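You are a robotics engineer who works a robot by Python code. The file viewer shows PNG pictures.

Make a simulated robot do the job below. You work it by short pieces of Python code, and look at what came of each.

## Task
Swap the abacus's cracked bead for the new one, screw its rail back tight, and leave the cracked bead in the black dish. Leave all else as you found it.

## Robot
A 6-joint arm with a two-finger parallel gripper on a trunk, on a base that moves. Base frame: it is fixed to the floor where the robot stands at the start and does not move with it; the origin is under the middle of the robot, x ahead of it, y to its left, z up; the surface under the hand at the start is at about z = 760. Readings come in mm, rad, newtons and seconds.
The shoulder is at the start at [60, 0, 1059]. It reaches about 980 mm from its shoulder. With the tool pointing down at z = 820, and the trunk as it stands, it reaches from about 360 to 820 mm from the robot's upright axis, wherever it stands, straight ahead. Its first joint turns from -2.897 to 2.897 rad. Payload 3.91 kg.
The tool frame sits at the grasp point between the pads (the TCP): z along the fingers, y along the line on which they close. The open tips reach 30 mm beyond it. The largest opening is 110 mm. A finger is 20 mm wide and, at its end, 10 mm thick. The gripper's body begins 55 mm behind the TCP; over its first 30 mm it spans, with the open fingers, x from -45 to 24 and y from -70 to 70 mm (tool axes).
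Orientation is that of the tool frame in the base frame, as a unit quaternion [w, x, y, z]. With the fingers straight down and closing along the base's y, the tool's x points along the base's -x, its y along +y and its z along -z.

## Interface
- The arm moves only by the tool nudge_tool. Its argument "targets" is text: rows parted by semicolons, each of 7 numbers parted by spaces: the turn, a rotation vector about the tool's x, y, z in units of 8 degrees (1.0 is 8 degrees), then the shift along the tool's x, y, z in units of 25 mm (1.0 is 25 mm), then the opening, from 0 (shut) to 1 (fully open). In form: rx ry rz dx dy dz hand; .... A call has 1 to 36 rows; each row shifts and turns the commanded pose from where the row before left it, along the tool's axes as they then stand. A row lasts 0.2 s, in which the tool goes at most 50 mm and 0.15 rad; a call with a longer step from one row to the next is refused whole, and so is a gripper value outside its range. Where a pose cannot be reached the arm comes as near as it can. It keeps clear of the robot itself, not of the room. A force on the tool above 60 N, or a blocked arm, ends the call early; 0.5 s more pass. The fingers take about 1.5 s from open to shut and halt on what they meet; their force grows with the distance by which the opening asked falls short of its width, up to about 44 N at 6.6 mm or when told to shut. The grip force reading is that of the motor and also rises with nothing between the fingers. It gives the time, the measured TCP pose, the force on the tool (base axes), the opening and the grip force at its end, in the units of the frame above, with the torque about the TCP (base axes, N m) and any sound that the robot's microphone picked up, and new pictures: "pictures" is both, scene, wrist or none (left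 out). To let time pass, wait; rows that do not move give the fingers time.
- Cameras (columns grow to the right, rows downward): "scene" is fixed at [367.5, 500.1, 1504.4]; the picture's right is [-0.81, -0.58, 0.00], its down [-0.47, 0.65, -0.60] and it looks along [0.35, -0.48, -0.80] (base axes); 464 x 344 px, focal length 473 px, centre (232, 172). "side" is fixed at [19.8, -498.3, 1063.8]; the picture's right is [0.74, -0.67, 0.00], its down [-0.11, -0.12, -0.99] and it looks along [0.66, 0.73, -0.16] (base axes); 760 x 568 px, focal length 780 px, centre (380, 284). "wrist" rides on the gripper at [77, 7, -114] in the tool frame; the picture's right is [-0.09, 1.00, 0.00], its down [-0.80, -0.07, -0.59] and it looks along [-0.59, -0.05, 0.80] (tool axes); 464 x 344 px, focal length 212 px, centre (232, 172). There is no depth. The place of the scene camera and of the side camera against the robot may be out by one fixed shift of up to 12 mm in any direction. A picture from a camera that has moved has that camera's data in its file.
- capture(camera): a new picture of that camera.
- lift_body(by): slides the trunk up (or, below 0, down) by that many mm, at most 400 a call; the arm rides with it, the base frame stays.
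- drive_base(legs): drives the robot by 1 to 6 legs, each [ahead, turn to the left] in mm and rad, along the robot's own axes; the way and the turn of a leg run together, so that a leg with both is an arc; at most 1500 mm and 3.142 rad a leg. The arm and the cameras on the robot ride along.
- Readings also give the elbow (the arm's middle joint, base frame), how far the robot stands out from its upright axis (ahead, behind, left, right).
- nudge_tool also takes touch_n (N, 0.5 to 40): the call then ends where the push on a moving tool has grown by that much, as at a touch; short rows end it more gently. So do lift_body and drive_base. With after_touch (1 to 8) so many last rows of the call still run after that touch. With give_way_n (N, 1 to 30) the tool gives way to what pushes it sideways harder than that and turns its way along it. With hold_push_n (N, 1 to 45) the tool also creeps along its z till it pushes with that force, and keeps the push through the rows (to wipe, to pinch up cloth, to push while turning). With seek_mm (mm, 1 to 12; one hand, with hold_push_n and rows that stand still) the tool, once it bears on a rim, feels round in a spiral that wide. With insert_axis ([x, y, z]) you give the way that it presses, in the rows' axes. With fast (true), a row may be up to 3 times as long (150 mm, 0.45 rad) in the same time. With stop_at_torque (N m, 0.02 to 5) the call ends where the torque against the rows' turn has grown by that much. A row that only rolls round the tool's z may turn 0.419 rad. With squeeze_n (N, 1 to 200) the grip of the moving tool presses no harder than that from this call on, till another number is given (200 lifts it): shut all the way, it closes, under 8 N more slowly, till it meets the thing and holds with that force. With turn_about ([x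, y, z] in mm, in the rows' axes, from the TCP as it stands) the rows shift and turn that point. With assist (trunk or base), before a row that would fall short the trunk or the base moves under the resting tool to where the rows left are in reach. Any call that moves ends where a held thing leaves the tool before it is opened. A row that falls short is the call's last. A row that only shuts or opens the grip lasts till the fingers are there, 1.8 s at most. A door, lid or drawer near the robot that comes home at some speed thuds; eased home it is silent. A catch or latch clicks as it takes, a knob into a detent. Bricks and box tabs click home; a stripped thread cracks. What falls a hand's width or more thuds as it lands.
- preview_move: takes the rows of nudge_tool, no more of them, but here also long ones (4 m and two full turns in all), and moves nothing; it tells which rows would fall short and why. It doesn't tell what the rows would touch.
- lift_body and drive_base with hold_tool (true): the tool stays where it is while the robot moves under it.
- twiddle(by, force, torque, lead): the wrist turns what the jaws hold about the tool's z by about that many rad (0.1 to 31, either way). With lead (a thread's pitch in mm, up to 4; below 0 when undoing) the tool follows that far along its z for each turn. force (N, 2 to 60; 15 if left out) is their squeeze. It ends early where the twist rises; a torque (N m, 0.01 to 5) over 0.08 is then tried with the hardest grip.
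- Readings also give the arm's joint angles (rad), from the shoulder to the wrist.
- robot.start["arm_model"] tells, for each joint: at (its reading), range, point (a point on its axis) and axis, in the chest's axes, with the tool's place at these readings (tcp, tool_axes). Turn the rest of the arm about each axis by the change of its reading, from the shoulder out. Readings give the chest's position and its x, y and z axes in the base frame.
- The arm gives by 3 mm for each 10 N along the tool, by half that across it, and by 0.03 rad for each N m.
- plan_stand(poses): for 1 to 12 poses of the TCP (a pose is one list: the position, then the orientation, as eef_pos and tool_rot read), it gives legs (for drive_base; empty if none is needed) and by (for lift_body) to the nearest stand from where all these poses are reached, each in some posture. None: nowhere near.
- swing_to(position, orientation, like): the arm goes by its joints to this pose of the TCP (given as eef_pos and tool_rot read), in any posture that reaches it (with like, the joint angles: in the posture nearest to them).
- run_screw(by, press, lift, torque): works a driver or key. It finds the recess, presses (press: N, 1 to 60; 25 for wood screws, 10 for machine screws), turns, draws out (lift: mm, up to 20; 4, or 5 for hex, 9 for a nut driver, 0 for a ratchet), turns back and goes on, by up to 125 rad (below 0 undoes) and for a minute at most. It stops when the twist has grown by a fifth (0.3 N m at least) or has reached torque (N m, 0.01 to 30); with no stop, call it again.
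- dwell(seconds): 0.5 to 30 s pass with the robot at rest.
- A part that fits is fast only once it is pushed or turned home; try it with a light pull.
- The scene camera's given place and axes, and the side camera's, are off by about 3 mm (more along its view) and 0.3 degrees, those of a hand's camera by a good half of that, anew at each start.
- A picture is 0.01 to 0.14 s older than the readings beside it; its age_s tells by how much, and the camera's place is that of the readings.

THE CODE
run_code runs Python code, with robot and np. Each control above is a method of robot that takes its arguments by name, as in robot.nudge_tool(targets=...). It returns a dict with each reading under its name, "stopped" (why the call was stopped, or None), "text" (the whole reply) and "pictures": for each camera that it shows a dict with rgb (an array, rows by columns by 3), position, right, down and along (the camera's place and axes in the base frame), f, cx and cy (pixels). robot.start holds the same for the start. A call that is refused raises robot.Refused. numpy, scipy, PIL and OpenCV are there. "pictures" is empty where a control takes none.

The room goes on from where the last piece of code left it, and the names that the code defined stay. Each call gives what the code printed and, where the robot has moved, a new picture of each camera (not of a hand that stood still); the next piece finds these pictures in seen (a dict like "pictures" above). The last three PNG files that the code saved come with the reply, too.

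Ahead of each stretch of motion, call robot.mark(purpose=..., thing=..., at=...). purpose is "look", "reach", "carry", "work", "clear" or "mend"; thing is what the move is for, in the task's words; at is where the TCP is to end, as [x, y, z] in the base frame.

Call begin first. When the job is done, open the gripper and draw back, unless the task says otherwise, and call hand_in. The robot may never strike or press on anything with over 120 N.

Request:
begin()

```text
The code runs in /workdir/runs/start0.
time: 0.0
eef_pos: [454.9, -191.3, 1034.7]
tool_rot: [0.0, 0.001, 1.0, 0.001]
contact_force: [0.9, 0.1, 0.2]
ft_torque: [0.01, 0.03, 0.03]
opening: 110.2
grasp_force: 0.0
joint angles: [0.452, 0.227, 0.0, 2.019, 0.0, 0.897, -0.452]
elbow: [173.0, -53.7, 1441.7]
trunk travel left (down, up): [-484.0, 126.0]
robot x, y, heading: [0.2, -0.6, -0.004]
stands out: [512.0, 260.0, 276.0, 263.0]
chest position: [0.6, -0.0, 1059.9]
chest axes: [[1.0, 0.0, -0.0001], [0.0, 1.0, 0.0], [0.0001, 0.0, 1.0]]
at 0 s; pictures: scene, wrist, side
```

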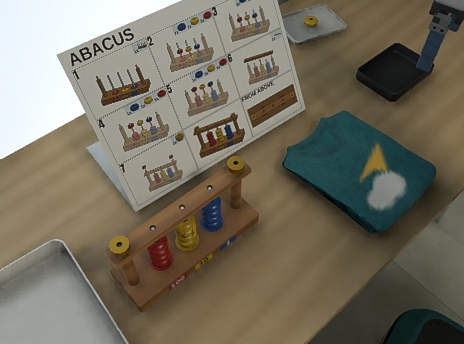

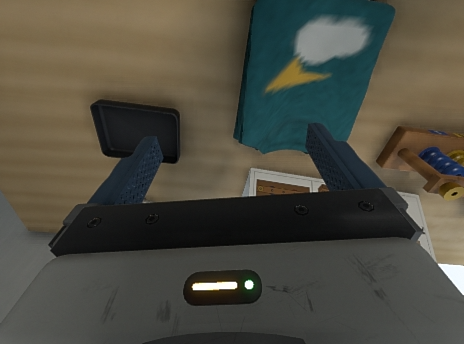

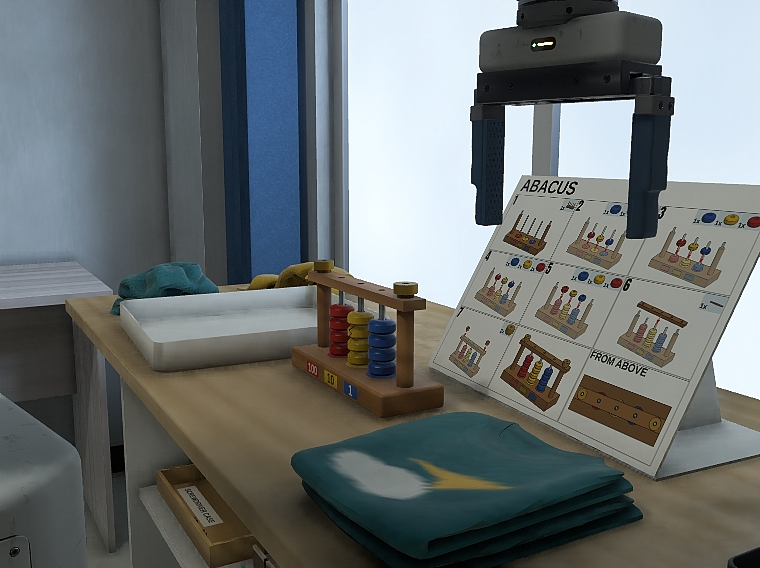

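```python
from PIL import Image
import cv2
print(robot.start.keys())
print(robot.start['arm_model'])
P=robot.start['pictures']
for k,v in P.items():
    print(k,{a:(b if a!='rgb' else b.shape) for a,b in v.items()})
def crop(pic,box,s,name):
    im=Image.fromarray(np.asarray(pic['rgb'] if isinstance(pic,dict) else pic).astype(np.uint8)).crop(box)
    im=im.resize((int(im.width*s),int(im.height*s)),Image.BICUBIC); im.save(name)
crop(P['side'],(280,240,460,430),6,'a.png')
crop(P['side'],(420,160,760,490),3.5,'b.png')
crop(P['scene'],(90,140,280,320),6,'c.png')
```

```text
dict_keys(['stopped', 'text', 'time', 'eef_pos', 'tool_rot', 'contact_force', 'ft_torque', 'opening', 'grasp_force', 'joint angles', 'elbow', 'trunk travel left (down, up)', 'robot x, y, heading', 'stands out', 'chest position', 'chest axes', 'pictures', 'arm_model'])
{'at': [0.45221, 0.22619, 0.0, 2.01882, 0.0, 0.89658, -0.45221], 'range': [[-2.86234, 2.86234], [-1.46608, 2.05949], [0.0, 0.0], [0.03491, 2.56563], [-2.86234, 2.86234], [-2.00713, 2.00713], [-3.00197, 3.00197]], 'point': [[59.9, 0.0, -159.8], [59.9, 0.0, 0.2], [84.1, -11.8, 117.1], [173.7, -55.3, 381.5], [278.1, -106.0, 337.1], [454.9, -191.9, 180.1], [454.9, -191.9, 110.1]], 'axis': [[0.0001, 0.0, -1.0], [0.4369, 0.8995, 0.0], [0.0, 0.0, 0.0], [0.4369, 0.8995, 0.0], [0.7027, -0.3413, -0.6242], [0.4369, 0.8995, 0.0], [0.0001, 0.0, -1.0]], 'slides': [False, False, False, False, False, False, False], 'tcp': [454.9, -191.9, -24.9], 'tool_axes': [[-1.0, -0.0001, -0.0001], [-0.0001, 1.0, 0.0], [0.0001, 0.0, -1.0]]}
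scene {'position': array([ 367.5,  500.1, 1504.4]), 'right': array([-0.8111, -0.5849,  0.    ]), 'down': array([-0.4691,  0.6506, -0.5972]), 'along': array([ 0.3493, -0.4844, -0.8021]), 'f': 472.6, 'cx': 232.0, 'cy': 172.0, 'age_s': 0.095, 'rgb': (344, 464, 3)}
wrist {'position': array([ 377.4, -185. , 1148.6]), 'right': array([0.0883, 0.9961, 0.001 ]), 'down': array([ 0.8017, -0.0717,  0.5933]), 'along': array([ 0.5911, -0.0515, -0.805 ]), 'f': 212.0, 'cx': 232.0, 'cy': 172.0, 'age_s': 0.07, 'rgb': (344, 464, 3)}
side {'position': array([  19.8, -498.3, 1063.8]), 'right': array([ 0.7415, -0.6709,  0.    ]), 'down': array([-0.1101, -0.1217, -0.9864]), 'along': array([ 0.6618,  0.7315, -0.1641]), 'f': 780.3, 'cx': 380.0, 'cy': 284.0, 'age_s': 0.089, 'rgb': (568, 760, 3)}
at 0 s; pictures: a.png, b.png, c.png
```

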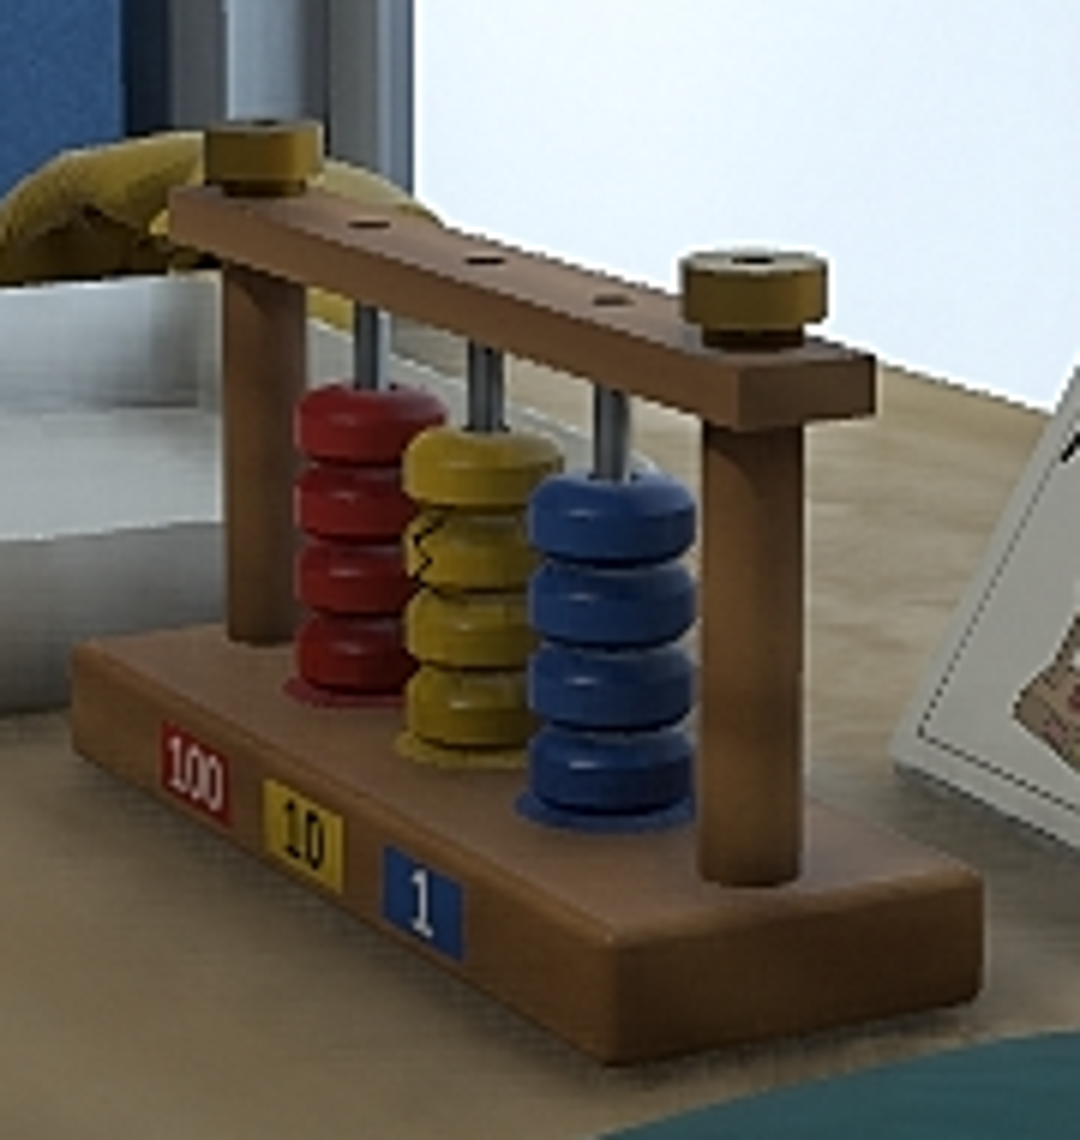

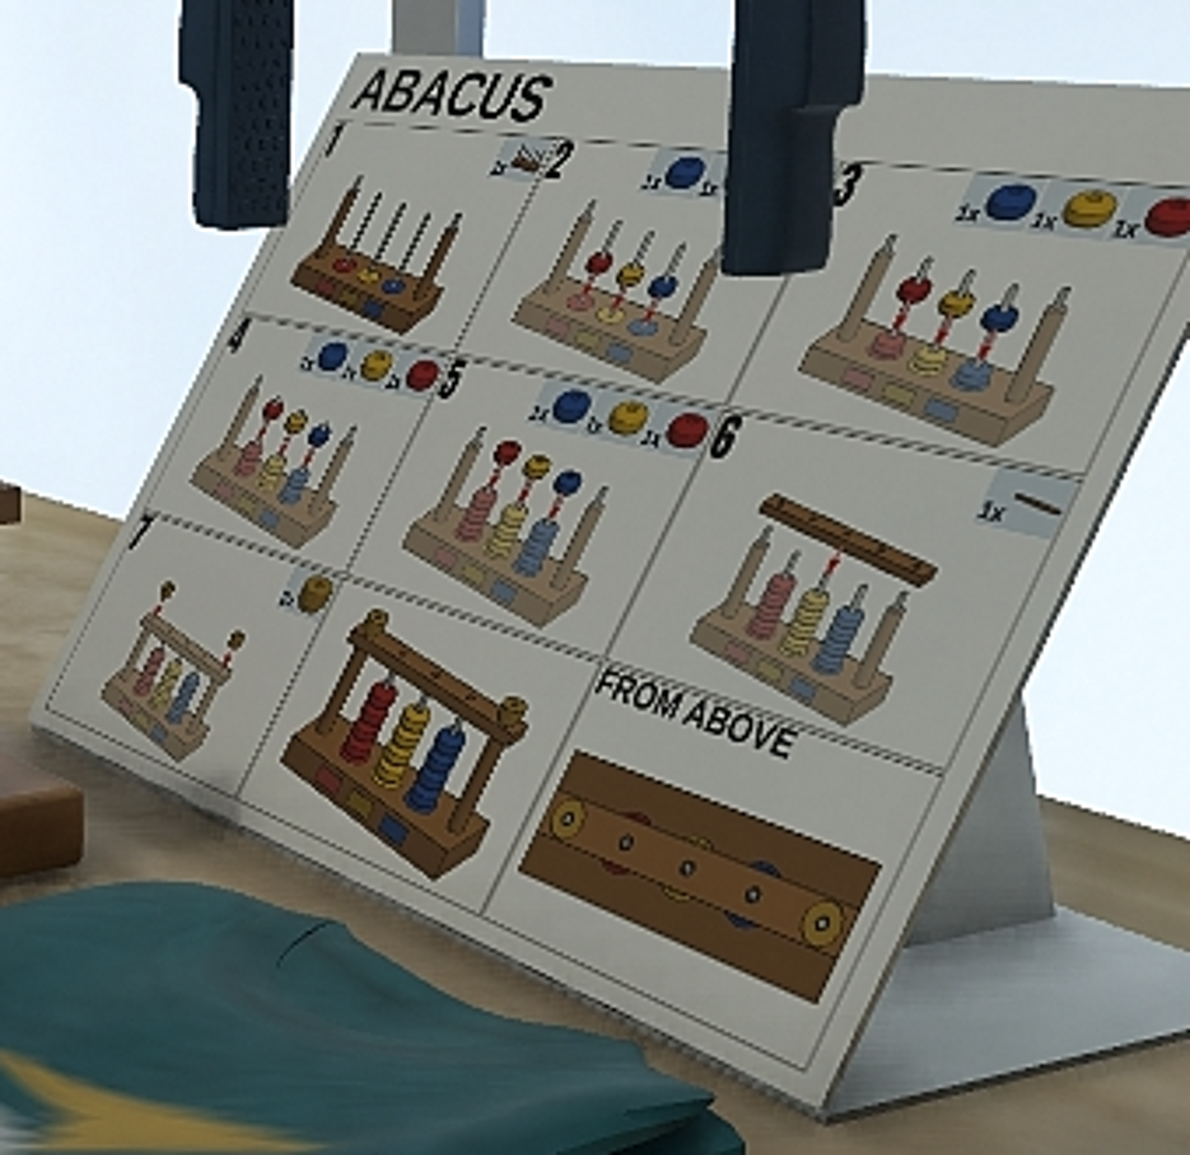

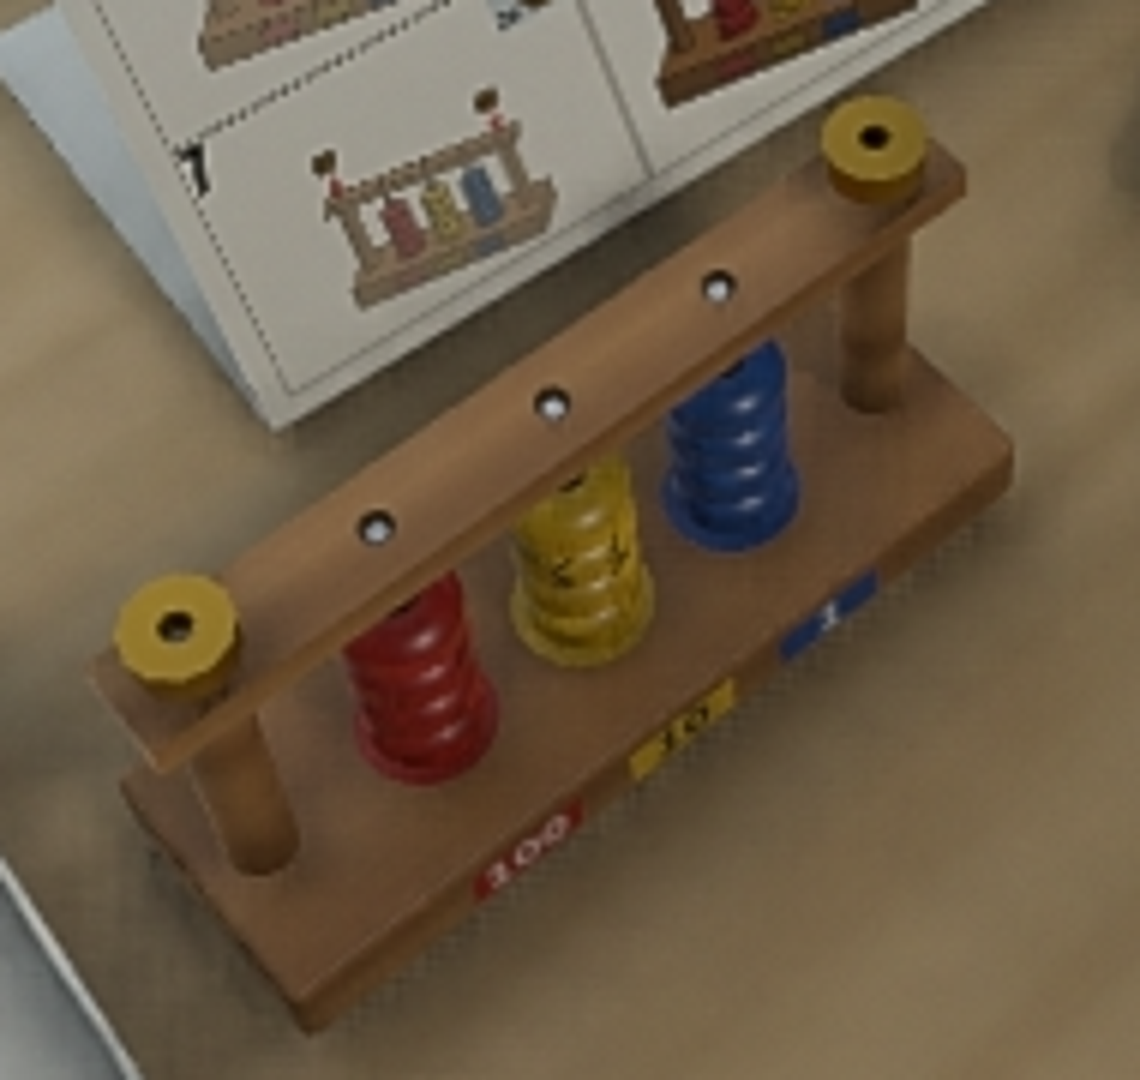

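```python
def ray(p,u,v):
    d=np.array(p['along'])+np.array(p['right'])*(u-p['cx'])/p['f']+np.array(p['down'])*(v-p['cy'])/p['f']
    return np.array(p['position'],float),d/np.linalg.norm(d)
def proj(p,X):
    d=np.array(X,float)-p['position']; z=d@p['along']
    return np.array([p['cx']+p['f']*(d@p['right'])/z,p['cy']+p['f']*(d@p['down'])/z]).T
def onz(p,u,v,z):
    o,d=ray(p,u,v); return o+d*(z-o[2])/d[2]
def tri(*obs):
    A=np.zeros((3,3));b=np.zeros(3);R=[]
    for p,u,v in obs:
        o,d=ray(p,u,v);M=np.eye(3)-np.outer(d,d);A+=M;b+=M@o;R.append((o,M))
    X=np.linalg.solve(A,b)
    return X.round(1),[round(float(np.linalg.norm(M@(X-o))),1) for o,M in R]
np.set_printoptions(suppress=True,precision=3,linewidth=150)
sc=lambda x,y:(P['scene'],90+x/6,140+y/6)
sd=lambda x,y:(P['side'],280+x/6,240+y/6)
for n,a,b in [('nutL',(176,627),(263,123)),('nutR',(874,137),(754,260)),('red',(377,527),(369,224)),('yel',(552,404),(485,260)),('blue',(718,286),(613,300)),
 ('railRfront top',(966,172),(742,372)),('railLfront top',(158,756),(170,192)),('base R front top',(1012,445),(612,940)),('base R front bot',(1010,487),(612,1066)),('base L front top',(305,1003),(75,650)),('base L front bot',(314,1036),(73,750)),('card corner',(277,430),(893,765))]:
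    print(n,tri(sc(*a),sd(*b)))
caps=[robot.capture(camera='scene') for i in range(3)]
print(caps[0].keys())
print([np.abs(c['pictures']['scene']['rgb'].astype(float)-P['scene']['rgb']).mean() for c in caps])
crop(P['scene'],(260,0,464,130),5,'a.png')
crop(P['wrist'],(0,0,464,344),2.5,'b.png')
crop(P['scene'],(0,0,464,344),2.5,'c.png')
```

```text
nutL (array([674.8, 340.1, 920.2]), [0.4, 0.4])
nutR (array([627.5, 129.5, 919.6]), [0.5, 0.5])
red (array([662.7, 287.4, 904.2]), [0.3, 0.3])
yel (array([651. , 235.1, 903.8]), [0.2, 0.2])
blue (array([639.2, 182.2, 903.6]), [0.3, 0.3])
railRfront top (array([608.8, 113.6, 902.5]), [0.1, 0.1])
railLfront top (array([664.2, 361.8, 902.8]), [0.2, 0.2])
base R front top (array([583.4, 120.8, 797.5]), [0.4, 0.4])
base R front bot (array([583.1, 120.3, 773.3]), [0.5, 0.5])
base L front top (array([637.3, 365.4, 797.7]), [0.1, 0.1])
base L front bot (array([637.8, 366.5, 773.9]), [0.8, 0.8])
card corner (array([774.1, 233.4, 772.4]), [0.9, 0.9])
dict_keys(['stopped', 'text', 'taken', 'pictures'])
[np.float64(0.8317566325848703), np.float64(0.8323831361935311), np.float64(0.8295805767174552)]
at 0 s; pictures: a.png, b.png, c.png
```

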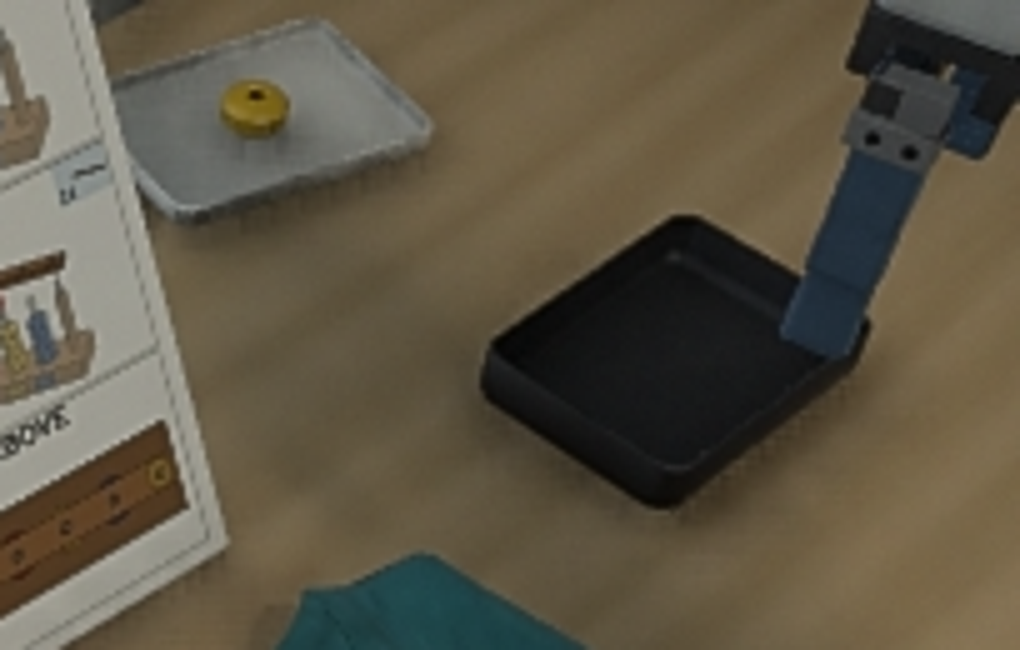

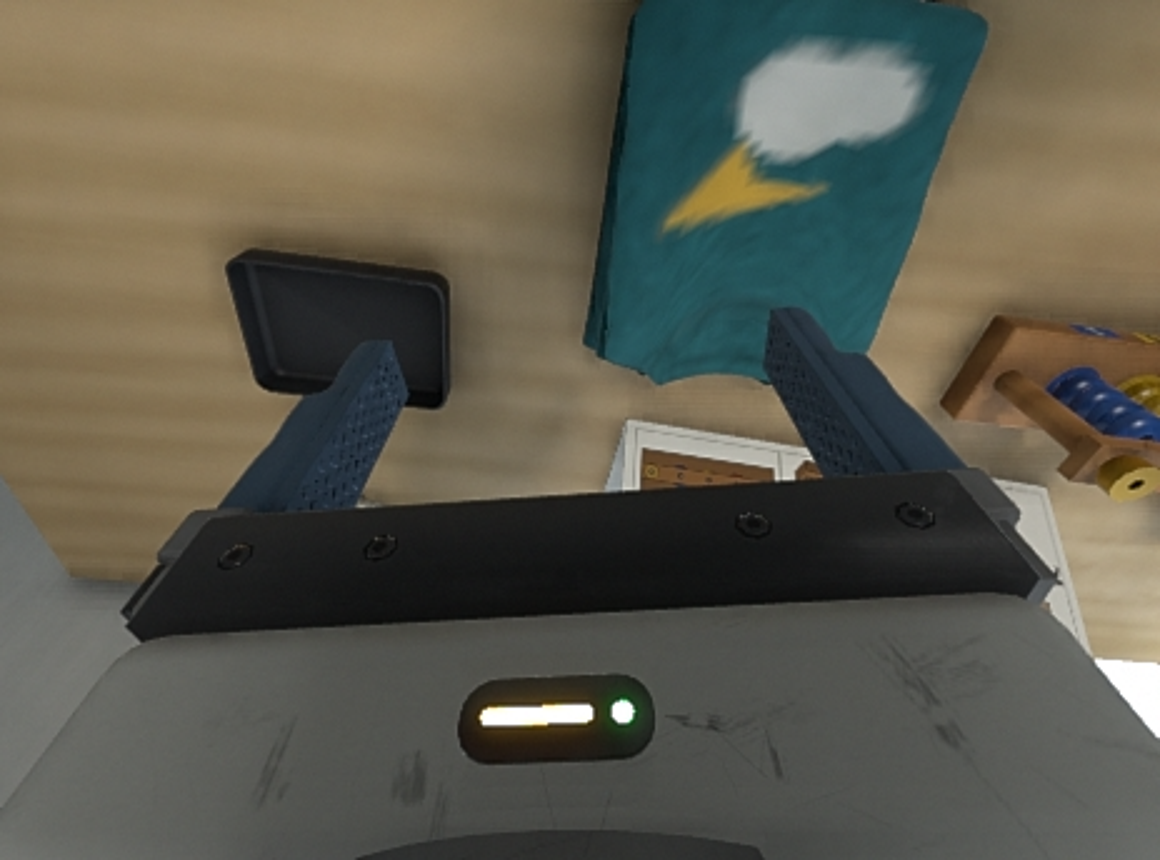

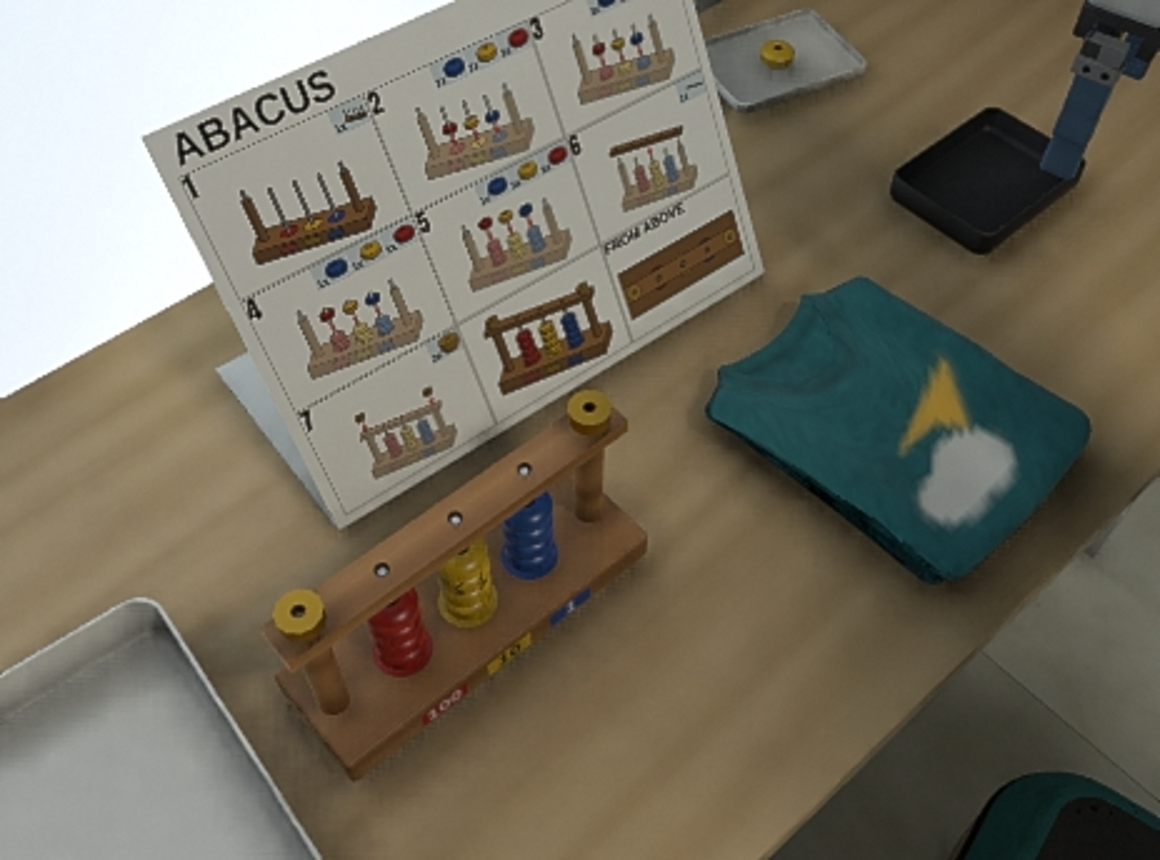

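```python
def avg(cam,n=6):
    cs=[robot.capture(camera=cam)['pictures'][cam] for i in range(n)]
    p=dict(cs[-1]); p['rgb']=np.mean([c['rgb'].astype(float) for c in cs],0).round().astype(np.uint8); return p
A0={k:avg(k) for k in P}
from PIL import ImageDraw
def show(pic,box,s,name,pts=(),gain=1.0,grid=0):
    a=np.asarray(pic['rgb']).astype(float)
    a=np.clip(255*(a/255)**(1/gain),0,255).astype(np.uint8)
    im=Image.fromarray(a).crop(box); im=im.resize((int(im.width*s),int(im.height*s)),Image.BICUBIC)
    d=ImageDraw.Draw(im)
    for X in pts:
        u,v=proj(pic,X); x=(u-box[0])*s;y=(v-box[1])*s
        d.ellipse([x-2,y-2,x+2,y+2],fill=(255,0,255))
    im.save(name)
T=np.array([454.9,-191.3,1034.7])
pts=[T+[a,b,-30] for a in(-10,10) for b in(-65,-55,55,65)]
show(A0['side'],(450,150,690,260),5,'a.png',pts,1.6)
show(A0['scene'],(400,0,464,90),10,'b.png',pts,1.6)
show(A0['wrist'],(364,110,464,210),10,'c.png',[[627.5,129.5,919.6],[583.4,120.8,797.5],[583.1,120.3,773.3],[608.8,113.6,902.5]],1.3)
```

```text
at 0 s; pictures: a.png, b.png, c.png
```

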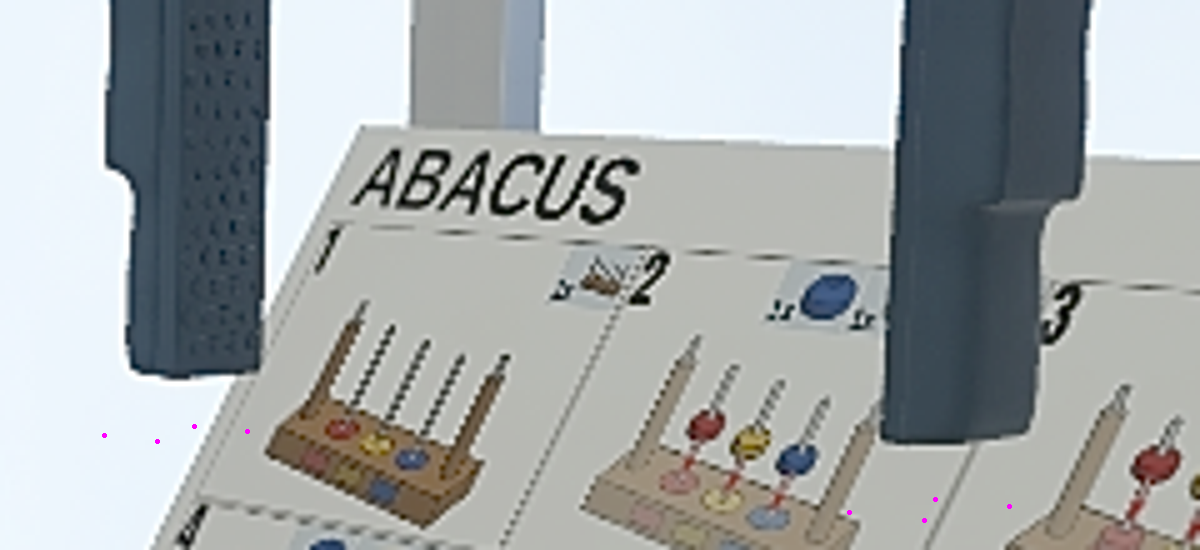

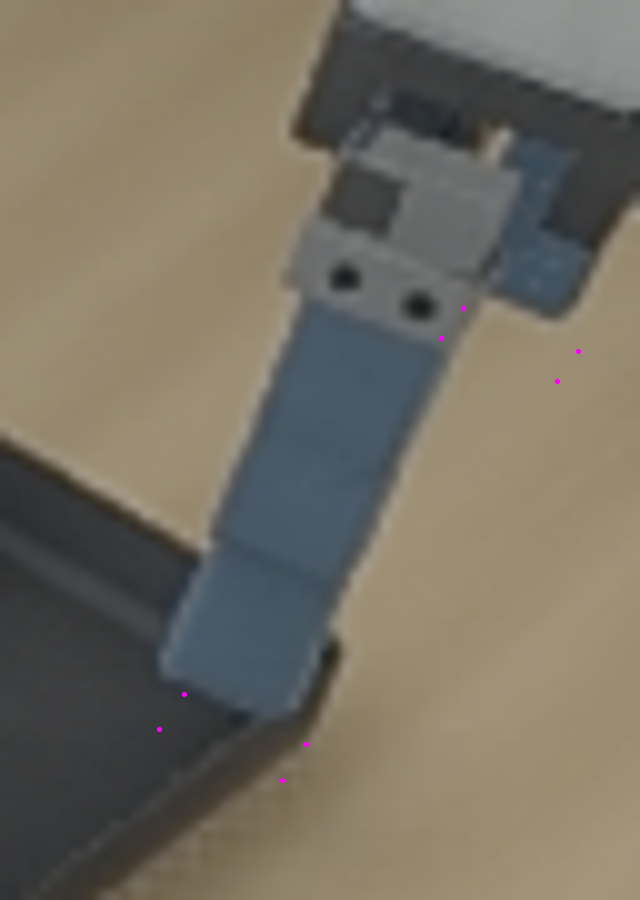

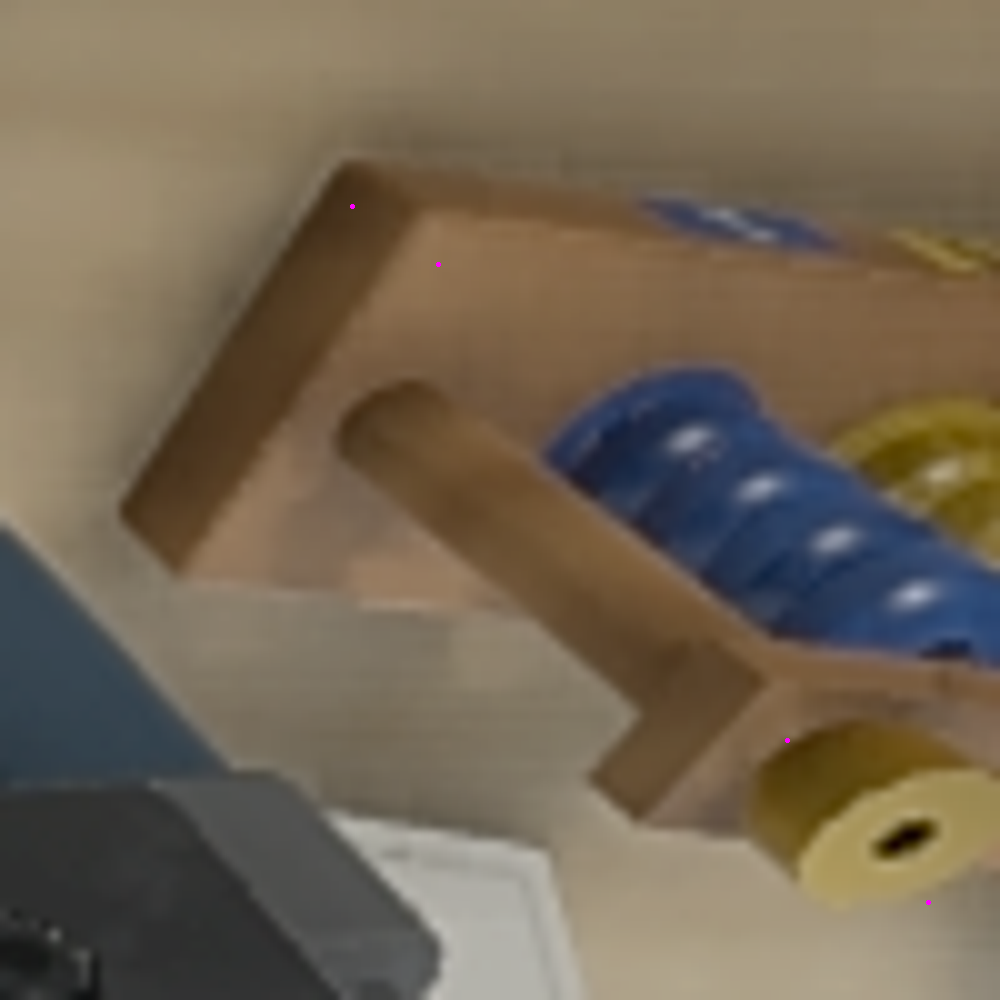

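```python
from scipy.optimize import least_squares
from scipy.spatial.transform import Rotation as Rot
def shifted(p,s):
    q=dict(p); q['position']=np.array(p['position'])+s; return q
def res(s):
    r=[]
    S=shifted(P['side'],s);C=shifted(P['scene'],s)
    r+=list((proj(S,T+[0,60,-30])-[450+194/5,150+373/5])*0.7)
    r+=list((proj(S,T+[0,-60,-30])-[450+956/5,150+436/5])*0.6)
    r+=list((proj(C,T+[0,64,-30])-[400+218/10,700/10])*1.7)
    for X,uv in [([627.5,129.5,919.6],(905,840)),([583.4,120.8,797.5],(418,208)),([583.1,120.3,773.3],(348,160)),([608.8,113.6,902.5],(768,680))]:
        r+=list((proj(P['wrist'],np.array(X)+s)-[364+uv[0]/10,110+uv[1]/10])*1.2)
    return r
f=least_squares(res,[0,0,0]);s0=f.x;print(s0,f.fun)
C=shifted(P['scene'],s0);S=shifted(P['side'],s0)
zt=773+s0[2]
print('new bead top',onz(C,260+255/5,95/5,zt+3+17))
print('tray',[onz(C,260+x/5,y/5,zt+10) for x,y in[(315,18),(435,128),(180,218)]])
print('dish',[onz(C,260+x/5,y/5,zt+25) for x,y in[(683,212),(482,352),(662,475),(872,325)]])
print('dish w',[onz(P['wrist'],x/2.5,y/2.5,zt+25) for x,y in[(226,263),(445,283),(445,408),(258,392)]])
print('table edge',[onz(C,x/2.5,y/2.5,zt) for x,y in[(775,858),(1155,478)]])
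print('shirt',[onz(C,x/2.5,y/2.5,zt+10) for x,y in[(706,410),(935,583),(1092,430),(862,278)]])
print('white tray',[onz(C,x/2.5,y/2.5,zt+35) for x,y in[(148,597),(320,858)]])
print('card bottom',[onz(C,x/2.5,y/2.5,zt) for x,y in[(341,529),(764,272)]])
print('card top L',tri((C,143/2.5,136/2.5),(S,420+357/3.5,160+53/3.5)))
```

```text
[-4.658  0.661 -8.388] [ 1.154  0.202  0.279  0.378 -0.745 -0.807 -0.339  0.103  0.526  1.594 -1.223  0.606 -0.578  0.141]
new bead top [ 790.063 -425.704  784.612]
tray [array([ 803.876, -513.884,  774.612]), array([ 710.328, -467.493,  774.612]), array([ 776.516, -333.971,  774.612])]
dish [array([ 579.129, -458.166,  789.612]), array([ 610.97 , -315.223,  789.612]), array([ 513.627, -289.946,  789.612]), array([ 477.388, -433.7  ,  789.612])]
dish w [array([ 478.488, -436.074,  789.612]), array([ 505.569, -290.621,  789.612]), array([ 608.972, -315.745,  789.612]), array([ 580.554, -460.771,  789.612])]
table edge [array([395.519, 252.814, 764.612]), array([ 305.759, -156.521,  764.612])]
shirt [array([609.453,  -7.312, 774.612]), array([399.629,  28.358, 774.612]), array([ 360.874, -162.866,  774.612]), array([ 577.746, -203.166,  774.612])]
white tray [array([818.118, 360.478, 799.612]), array([607.543, 418.702, 799.612])]
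card bottom [array([769.738, 233.339, 764.612]), array([ 652.183, -170.136,  764.612])]
card top L (array([ 911.5,  193. , 1026.9]), [0.9, 0.9])
at 0 s; pictures: none, as the robot has not moved
```

```python
from scipy.spatial.transform import Slerp
last=robot.start
def q2R(q): return Rot.from_quat([q[1],q[2],q[3],q[0]])
def R2q(R): x,y,z,w=R.as_quat(); return [float(w),float(x),float(y),float(z)]
Rdown=Rot.from_matrix(np.diag([-1.,1,-1]))
def ori(yaw,tilt=0):
    # yaw (deg) about base z; tilt>0: tips point away from the camera side
    return Rot.from_euler('z',yaw,degrees=True)*Rot.from_euler('y',-tilt,degrees=True)*Rdown
def pose(r=None):
    r=r or last; return np.array(r['eef_pos'],float),q2R(r['tool_rot'])
def rows_of(p0,R0,seq):
    out=[]
    for p,R,h in seq:
        rv=(R0.inv()*R).as_rotvec()/np.radians(8); d=R0.inv().apply(np.array(p)-p0)/25
        out.append(' '.join('%.5f'%x for x in [*rv,*d,min(1,max(0,h/110.))])); p0=np.array(p,float);R0=R
    return '; '.join(out)
p0,R0=pose()
for name,p,R in [('nutR',[623,130,927],ori(77.3)),('nutL',[670,341,980],ori(77.3)),('new0',[790,-426,800],ori(-30))]+[('new%d'%t,np.array([790,-426,776])-ori(-30,t).apply([0,0,26]),ori(-30,t)) for t in (15,20,25,30)]:
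    r=robot.preview_move(targets=rows_of(p0,R0,[(p,R,110)])); print(name,r['text'])
print(r.keys())
print(robot.plan_stand(poses=[[670,341,960]+R2q(ori(77)),[790,-426,800]+R2q(ori(-30))])['text'])
show(A0['scene'],(330,250,464,344),7,'a.png',[],2)
show(A0['side'],(0,330,330,568),3.5,'b.png',[],1.8)
```

```text
nutR every row is in reach
nutL every row is in reach
new0 would fall short: row 1 (row 1: the arm is stretched; short by 84.0 mm and 0.087 rad; no clear posture reaches the last pose from here; it does with the base 200.0 mm ahead and 0.0 to the left; with assist the robot looks for a place from which the rows are in reach)
new15 would fall short: row 1 (row 1: the arm is stretched; short by 19.0 mm and 0.017 rad; no clear posture reaches the last pose from here; it does with the base 100.0 mm ahead and 0.0 to the left; it does with the tool turned by [-0.262, -0.454, 0.0] rad about the base axes; with assist the robot looks for a place from which the rows are in reach)
new20 every row is in reach
new25 every row is in reach
new30 every row is in reach
dict_keys(['stopped', 'text', 'every row is in reach', 'pictures'])
legs: None
by: None
at 0 s; pictures: scene, wrist, side, a.png, b.png
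```

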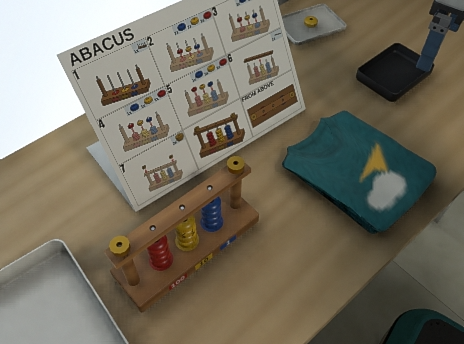

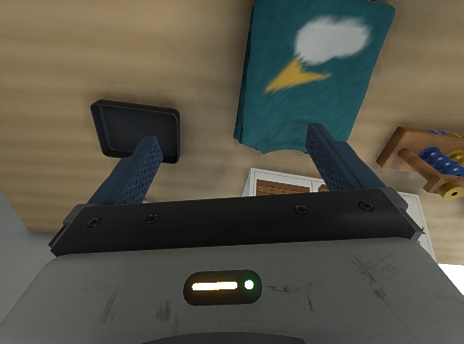

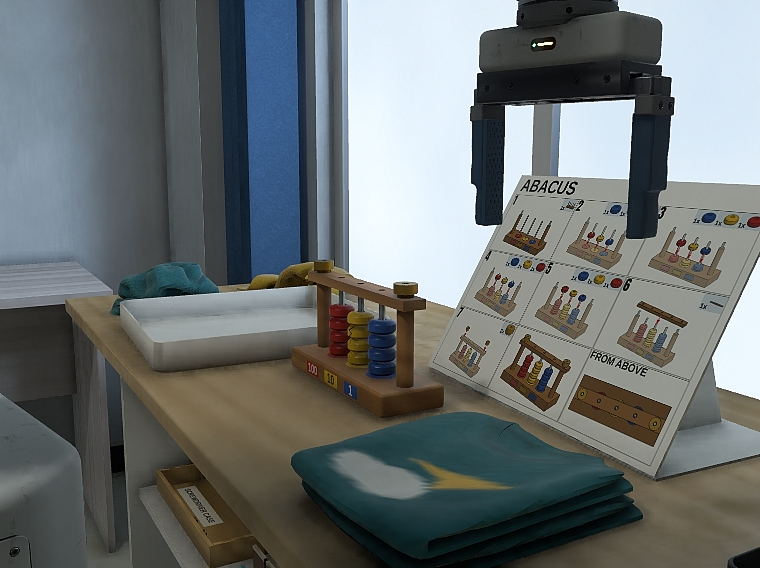

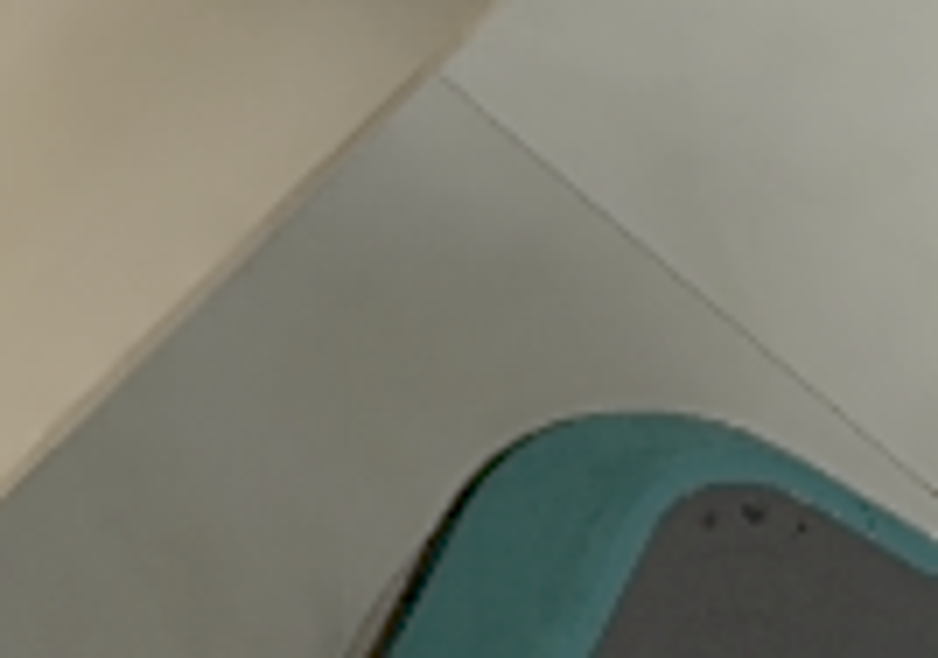

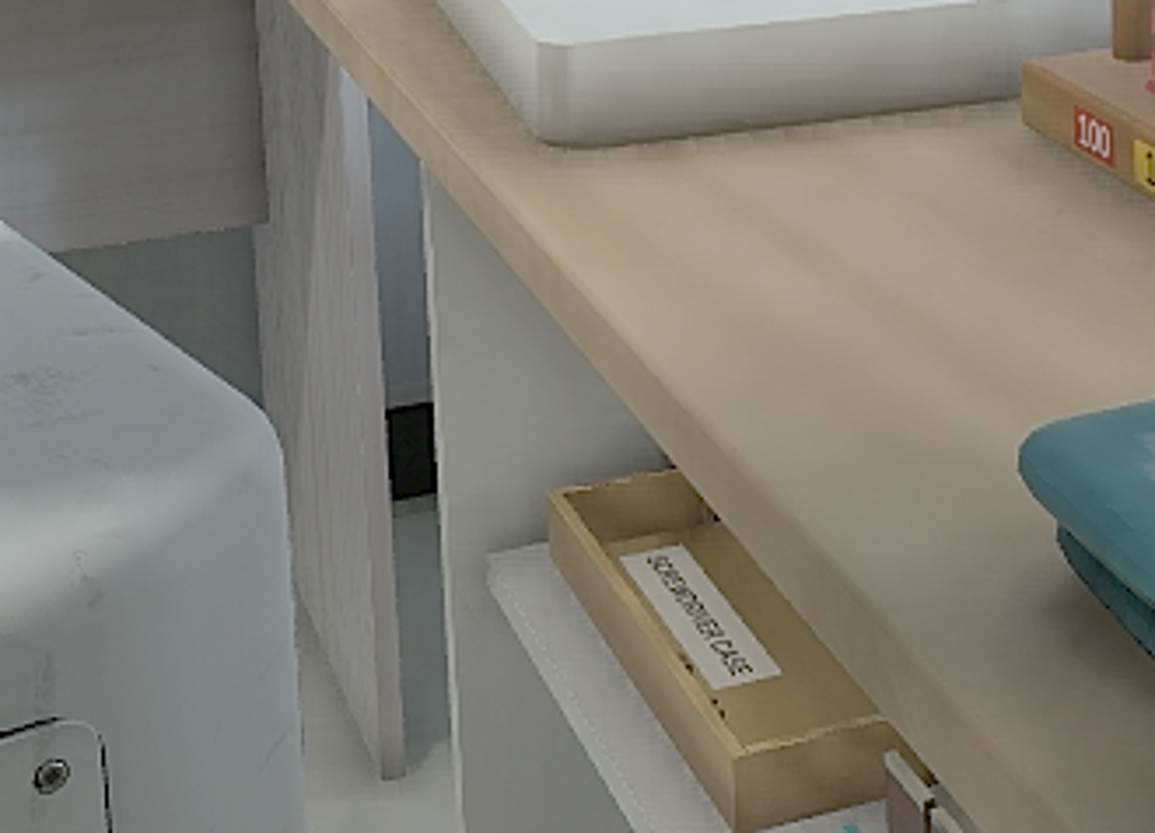

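```python
hand=110.
def plan(wps,v=35.,w=0.12,start=None,blend=25.,h0=None):
    # wps: (p,R,h); smooth path with rounded corners, eased ends
    p0,R0=start or pose()
    Ps=[p0]+[np.array(x[0],float) for x in wps];Rs=[R0]+[x[1] for x in wps];Hs=[hand if h0 is None else h0]+[x[2] for x in wps]
    c=[max(np.linalg.norm(Ps[i+1]-Ps[i])/v,(Rs[i].inv()*Rs[i+1]).magnitude()/w,1e-3) for i in range(len(wps))]
    t=np.r_[0,np.cumsum(c)];L=t[-1];Ps=np.array(Ps);sl=Slerp(t,Rot.concatenate(Rs))
    def pos(s):
        b=min(blend/v,s,L-s); ss=s+np.linspace(-b,b,21)
        return np.array([np.interp(ss,t,Ps[:,k]).mean() for k in range(3)])
    n=int(np.ceil(L+2)) if L>0.5 else 2 if L>0.1 else 1
    wt=np.array([min(1,(i+1)/3,(n-i)/3) for i in range(n)]);ss=np.minimum(np.cumsum(wt)/wt.sum()*L,L)
    return p0,R0,[(pos(s),sl(s),float(np.interp(s,t,Hs))) for s in ss]
def rep(r):
    p,R=pose(r); z=R.apply([0,0,1]);y=R.apply([0,1,0])
    print('t',r['time'],'p',p,'yaw %.2f'%np.degrees(np.arctan2(-y[0],y[1])),'zax',z.round(4),'tip',(p+30*z).round(1),'F',r['contact_force'],'T',r['ft_torque'],'open',r['opening'],r['grasp_force'],'stop',r['stopped'])
def go(wps,v=35.,w=0.12,blend=25.,hold=0,start=None,**kw):
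    global last,hand,cmd
    p0,R0,seq=plan(wps,v,w,start,blend)
    seq+= [seq[-1]]*hold
    last=robot.nudge_tool(targets=rows_of(p0,R0,seq),**kw);hand=seq[-1][2];cmd=(seq[-1][0],seq[-1][1]);rep(last)
    for l in last['text'].split('\n'):
        if 'sound' in l or 'heard' in l: print(l)
    return last
shots={}
def snap(name,cams=('wrist','side','scene')):
    shots[name]={k:avg(k,4) for k in cams};shots[name]['pose']=pose();shots[name]['open']=last['opening'];return shots[name]
shots['0']=dict(A0,pose=pose(robot.start),open=110.2)
YAW=77.3
robot.mark(purpose='reach',thing='right thumb nut of the rail',at=[623,130,928])
go([([580,60,1015],ori(50),55)]);snap('1')
go([([623,130,990],ori(YAW),42),([623,130,960],ori(YAW),42)]);snap('2')
print(last['text'])
show(shots['1']['wrist'],(0,0,464,230),2.7,'a.png')
show(shots['2']['wrist'],(150,30,330,210),6,'b.png',[[623,130,911.2]])
show(shots['2']['side'],(350,200,470,320),9,'c.png',gain=1.4)
```

```text
t 3.1 p [ 578.9   60.7 1013.6] yaw 49.90 zax [-0.003 -0.004 -1.   ] tip [578.8  60.6 983.6] F [0.6, 0.5, -0.6] T [0.05, -0.01, 0.02] open 54.7 0.0 stop None
t 5.0 p [625.3 128.1 958.7] yaw 77.34 zax [ 0.001 -0.002 -1.   ] tip [625.3 128.1 928.7] F [0.0, 0.1, 1.1] T [0.02, 0.01, -0.03] open 42.8 0.0 stop None
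time: 5.0
eef_pos: [625.3, 128.1, 958.7]
tool_rot: [0.0, -0.625, 0.781, -0.001]
contact_force: [0.0, 0.1, 1.1]
ft_torque: [0.02, 0.01, -0.03]
opening: 42.8
grasp_force: 0.0
joint angles: [-0.225, 0.62, 0.0, 1.613, 0.0, 0.908, -1.124]
elbow: [319.6, 60.6, 1361.4]
joints allow a turn about the tool's z of: [4.014, -1.745]
trunk travel left (down, up): [-484.0, 126.0]
robot x, y, heading: [0.2, -0.6, -0.004]
stands out: [684.0, 260.0, 276.0, 263.0]
chest position: [0.6, 0.1, 1059.9]
chest axes: [[1.0, 0.0, -0.0001], [0.0, 1.0, 0.0], [0.0001, 0.0, 1.0]]
at 5 s; pictures: scene, wrist, side, a.png, b.png, c.png
```

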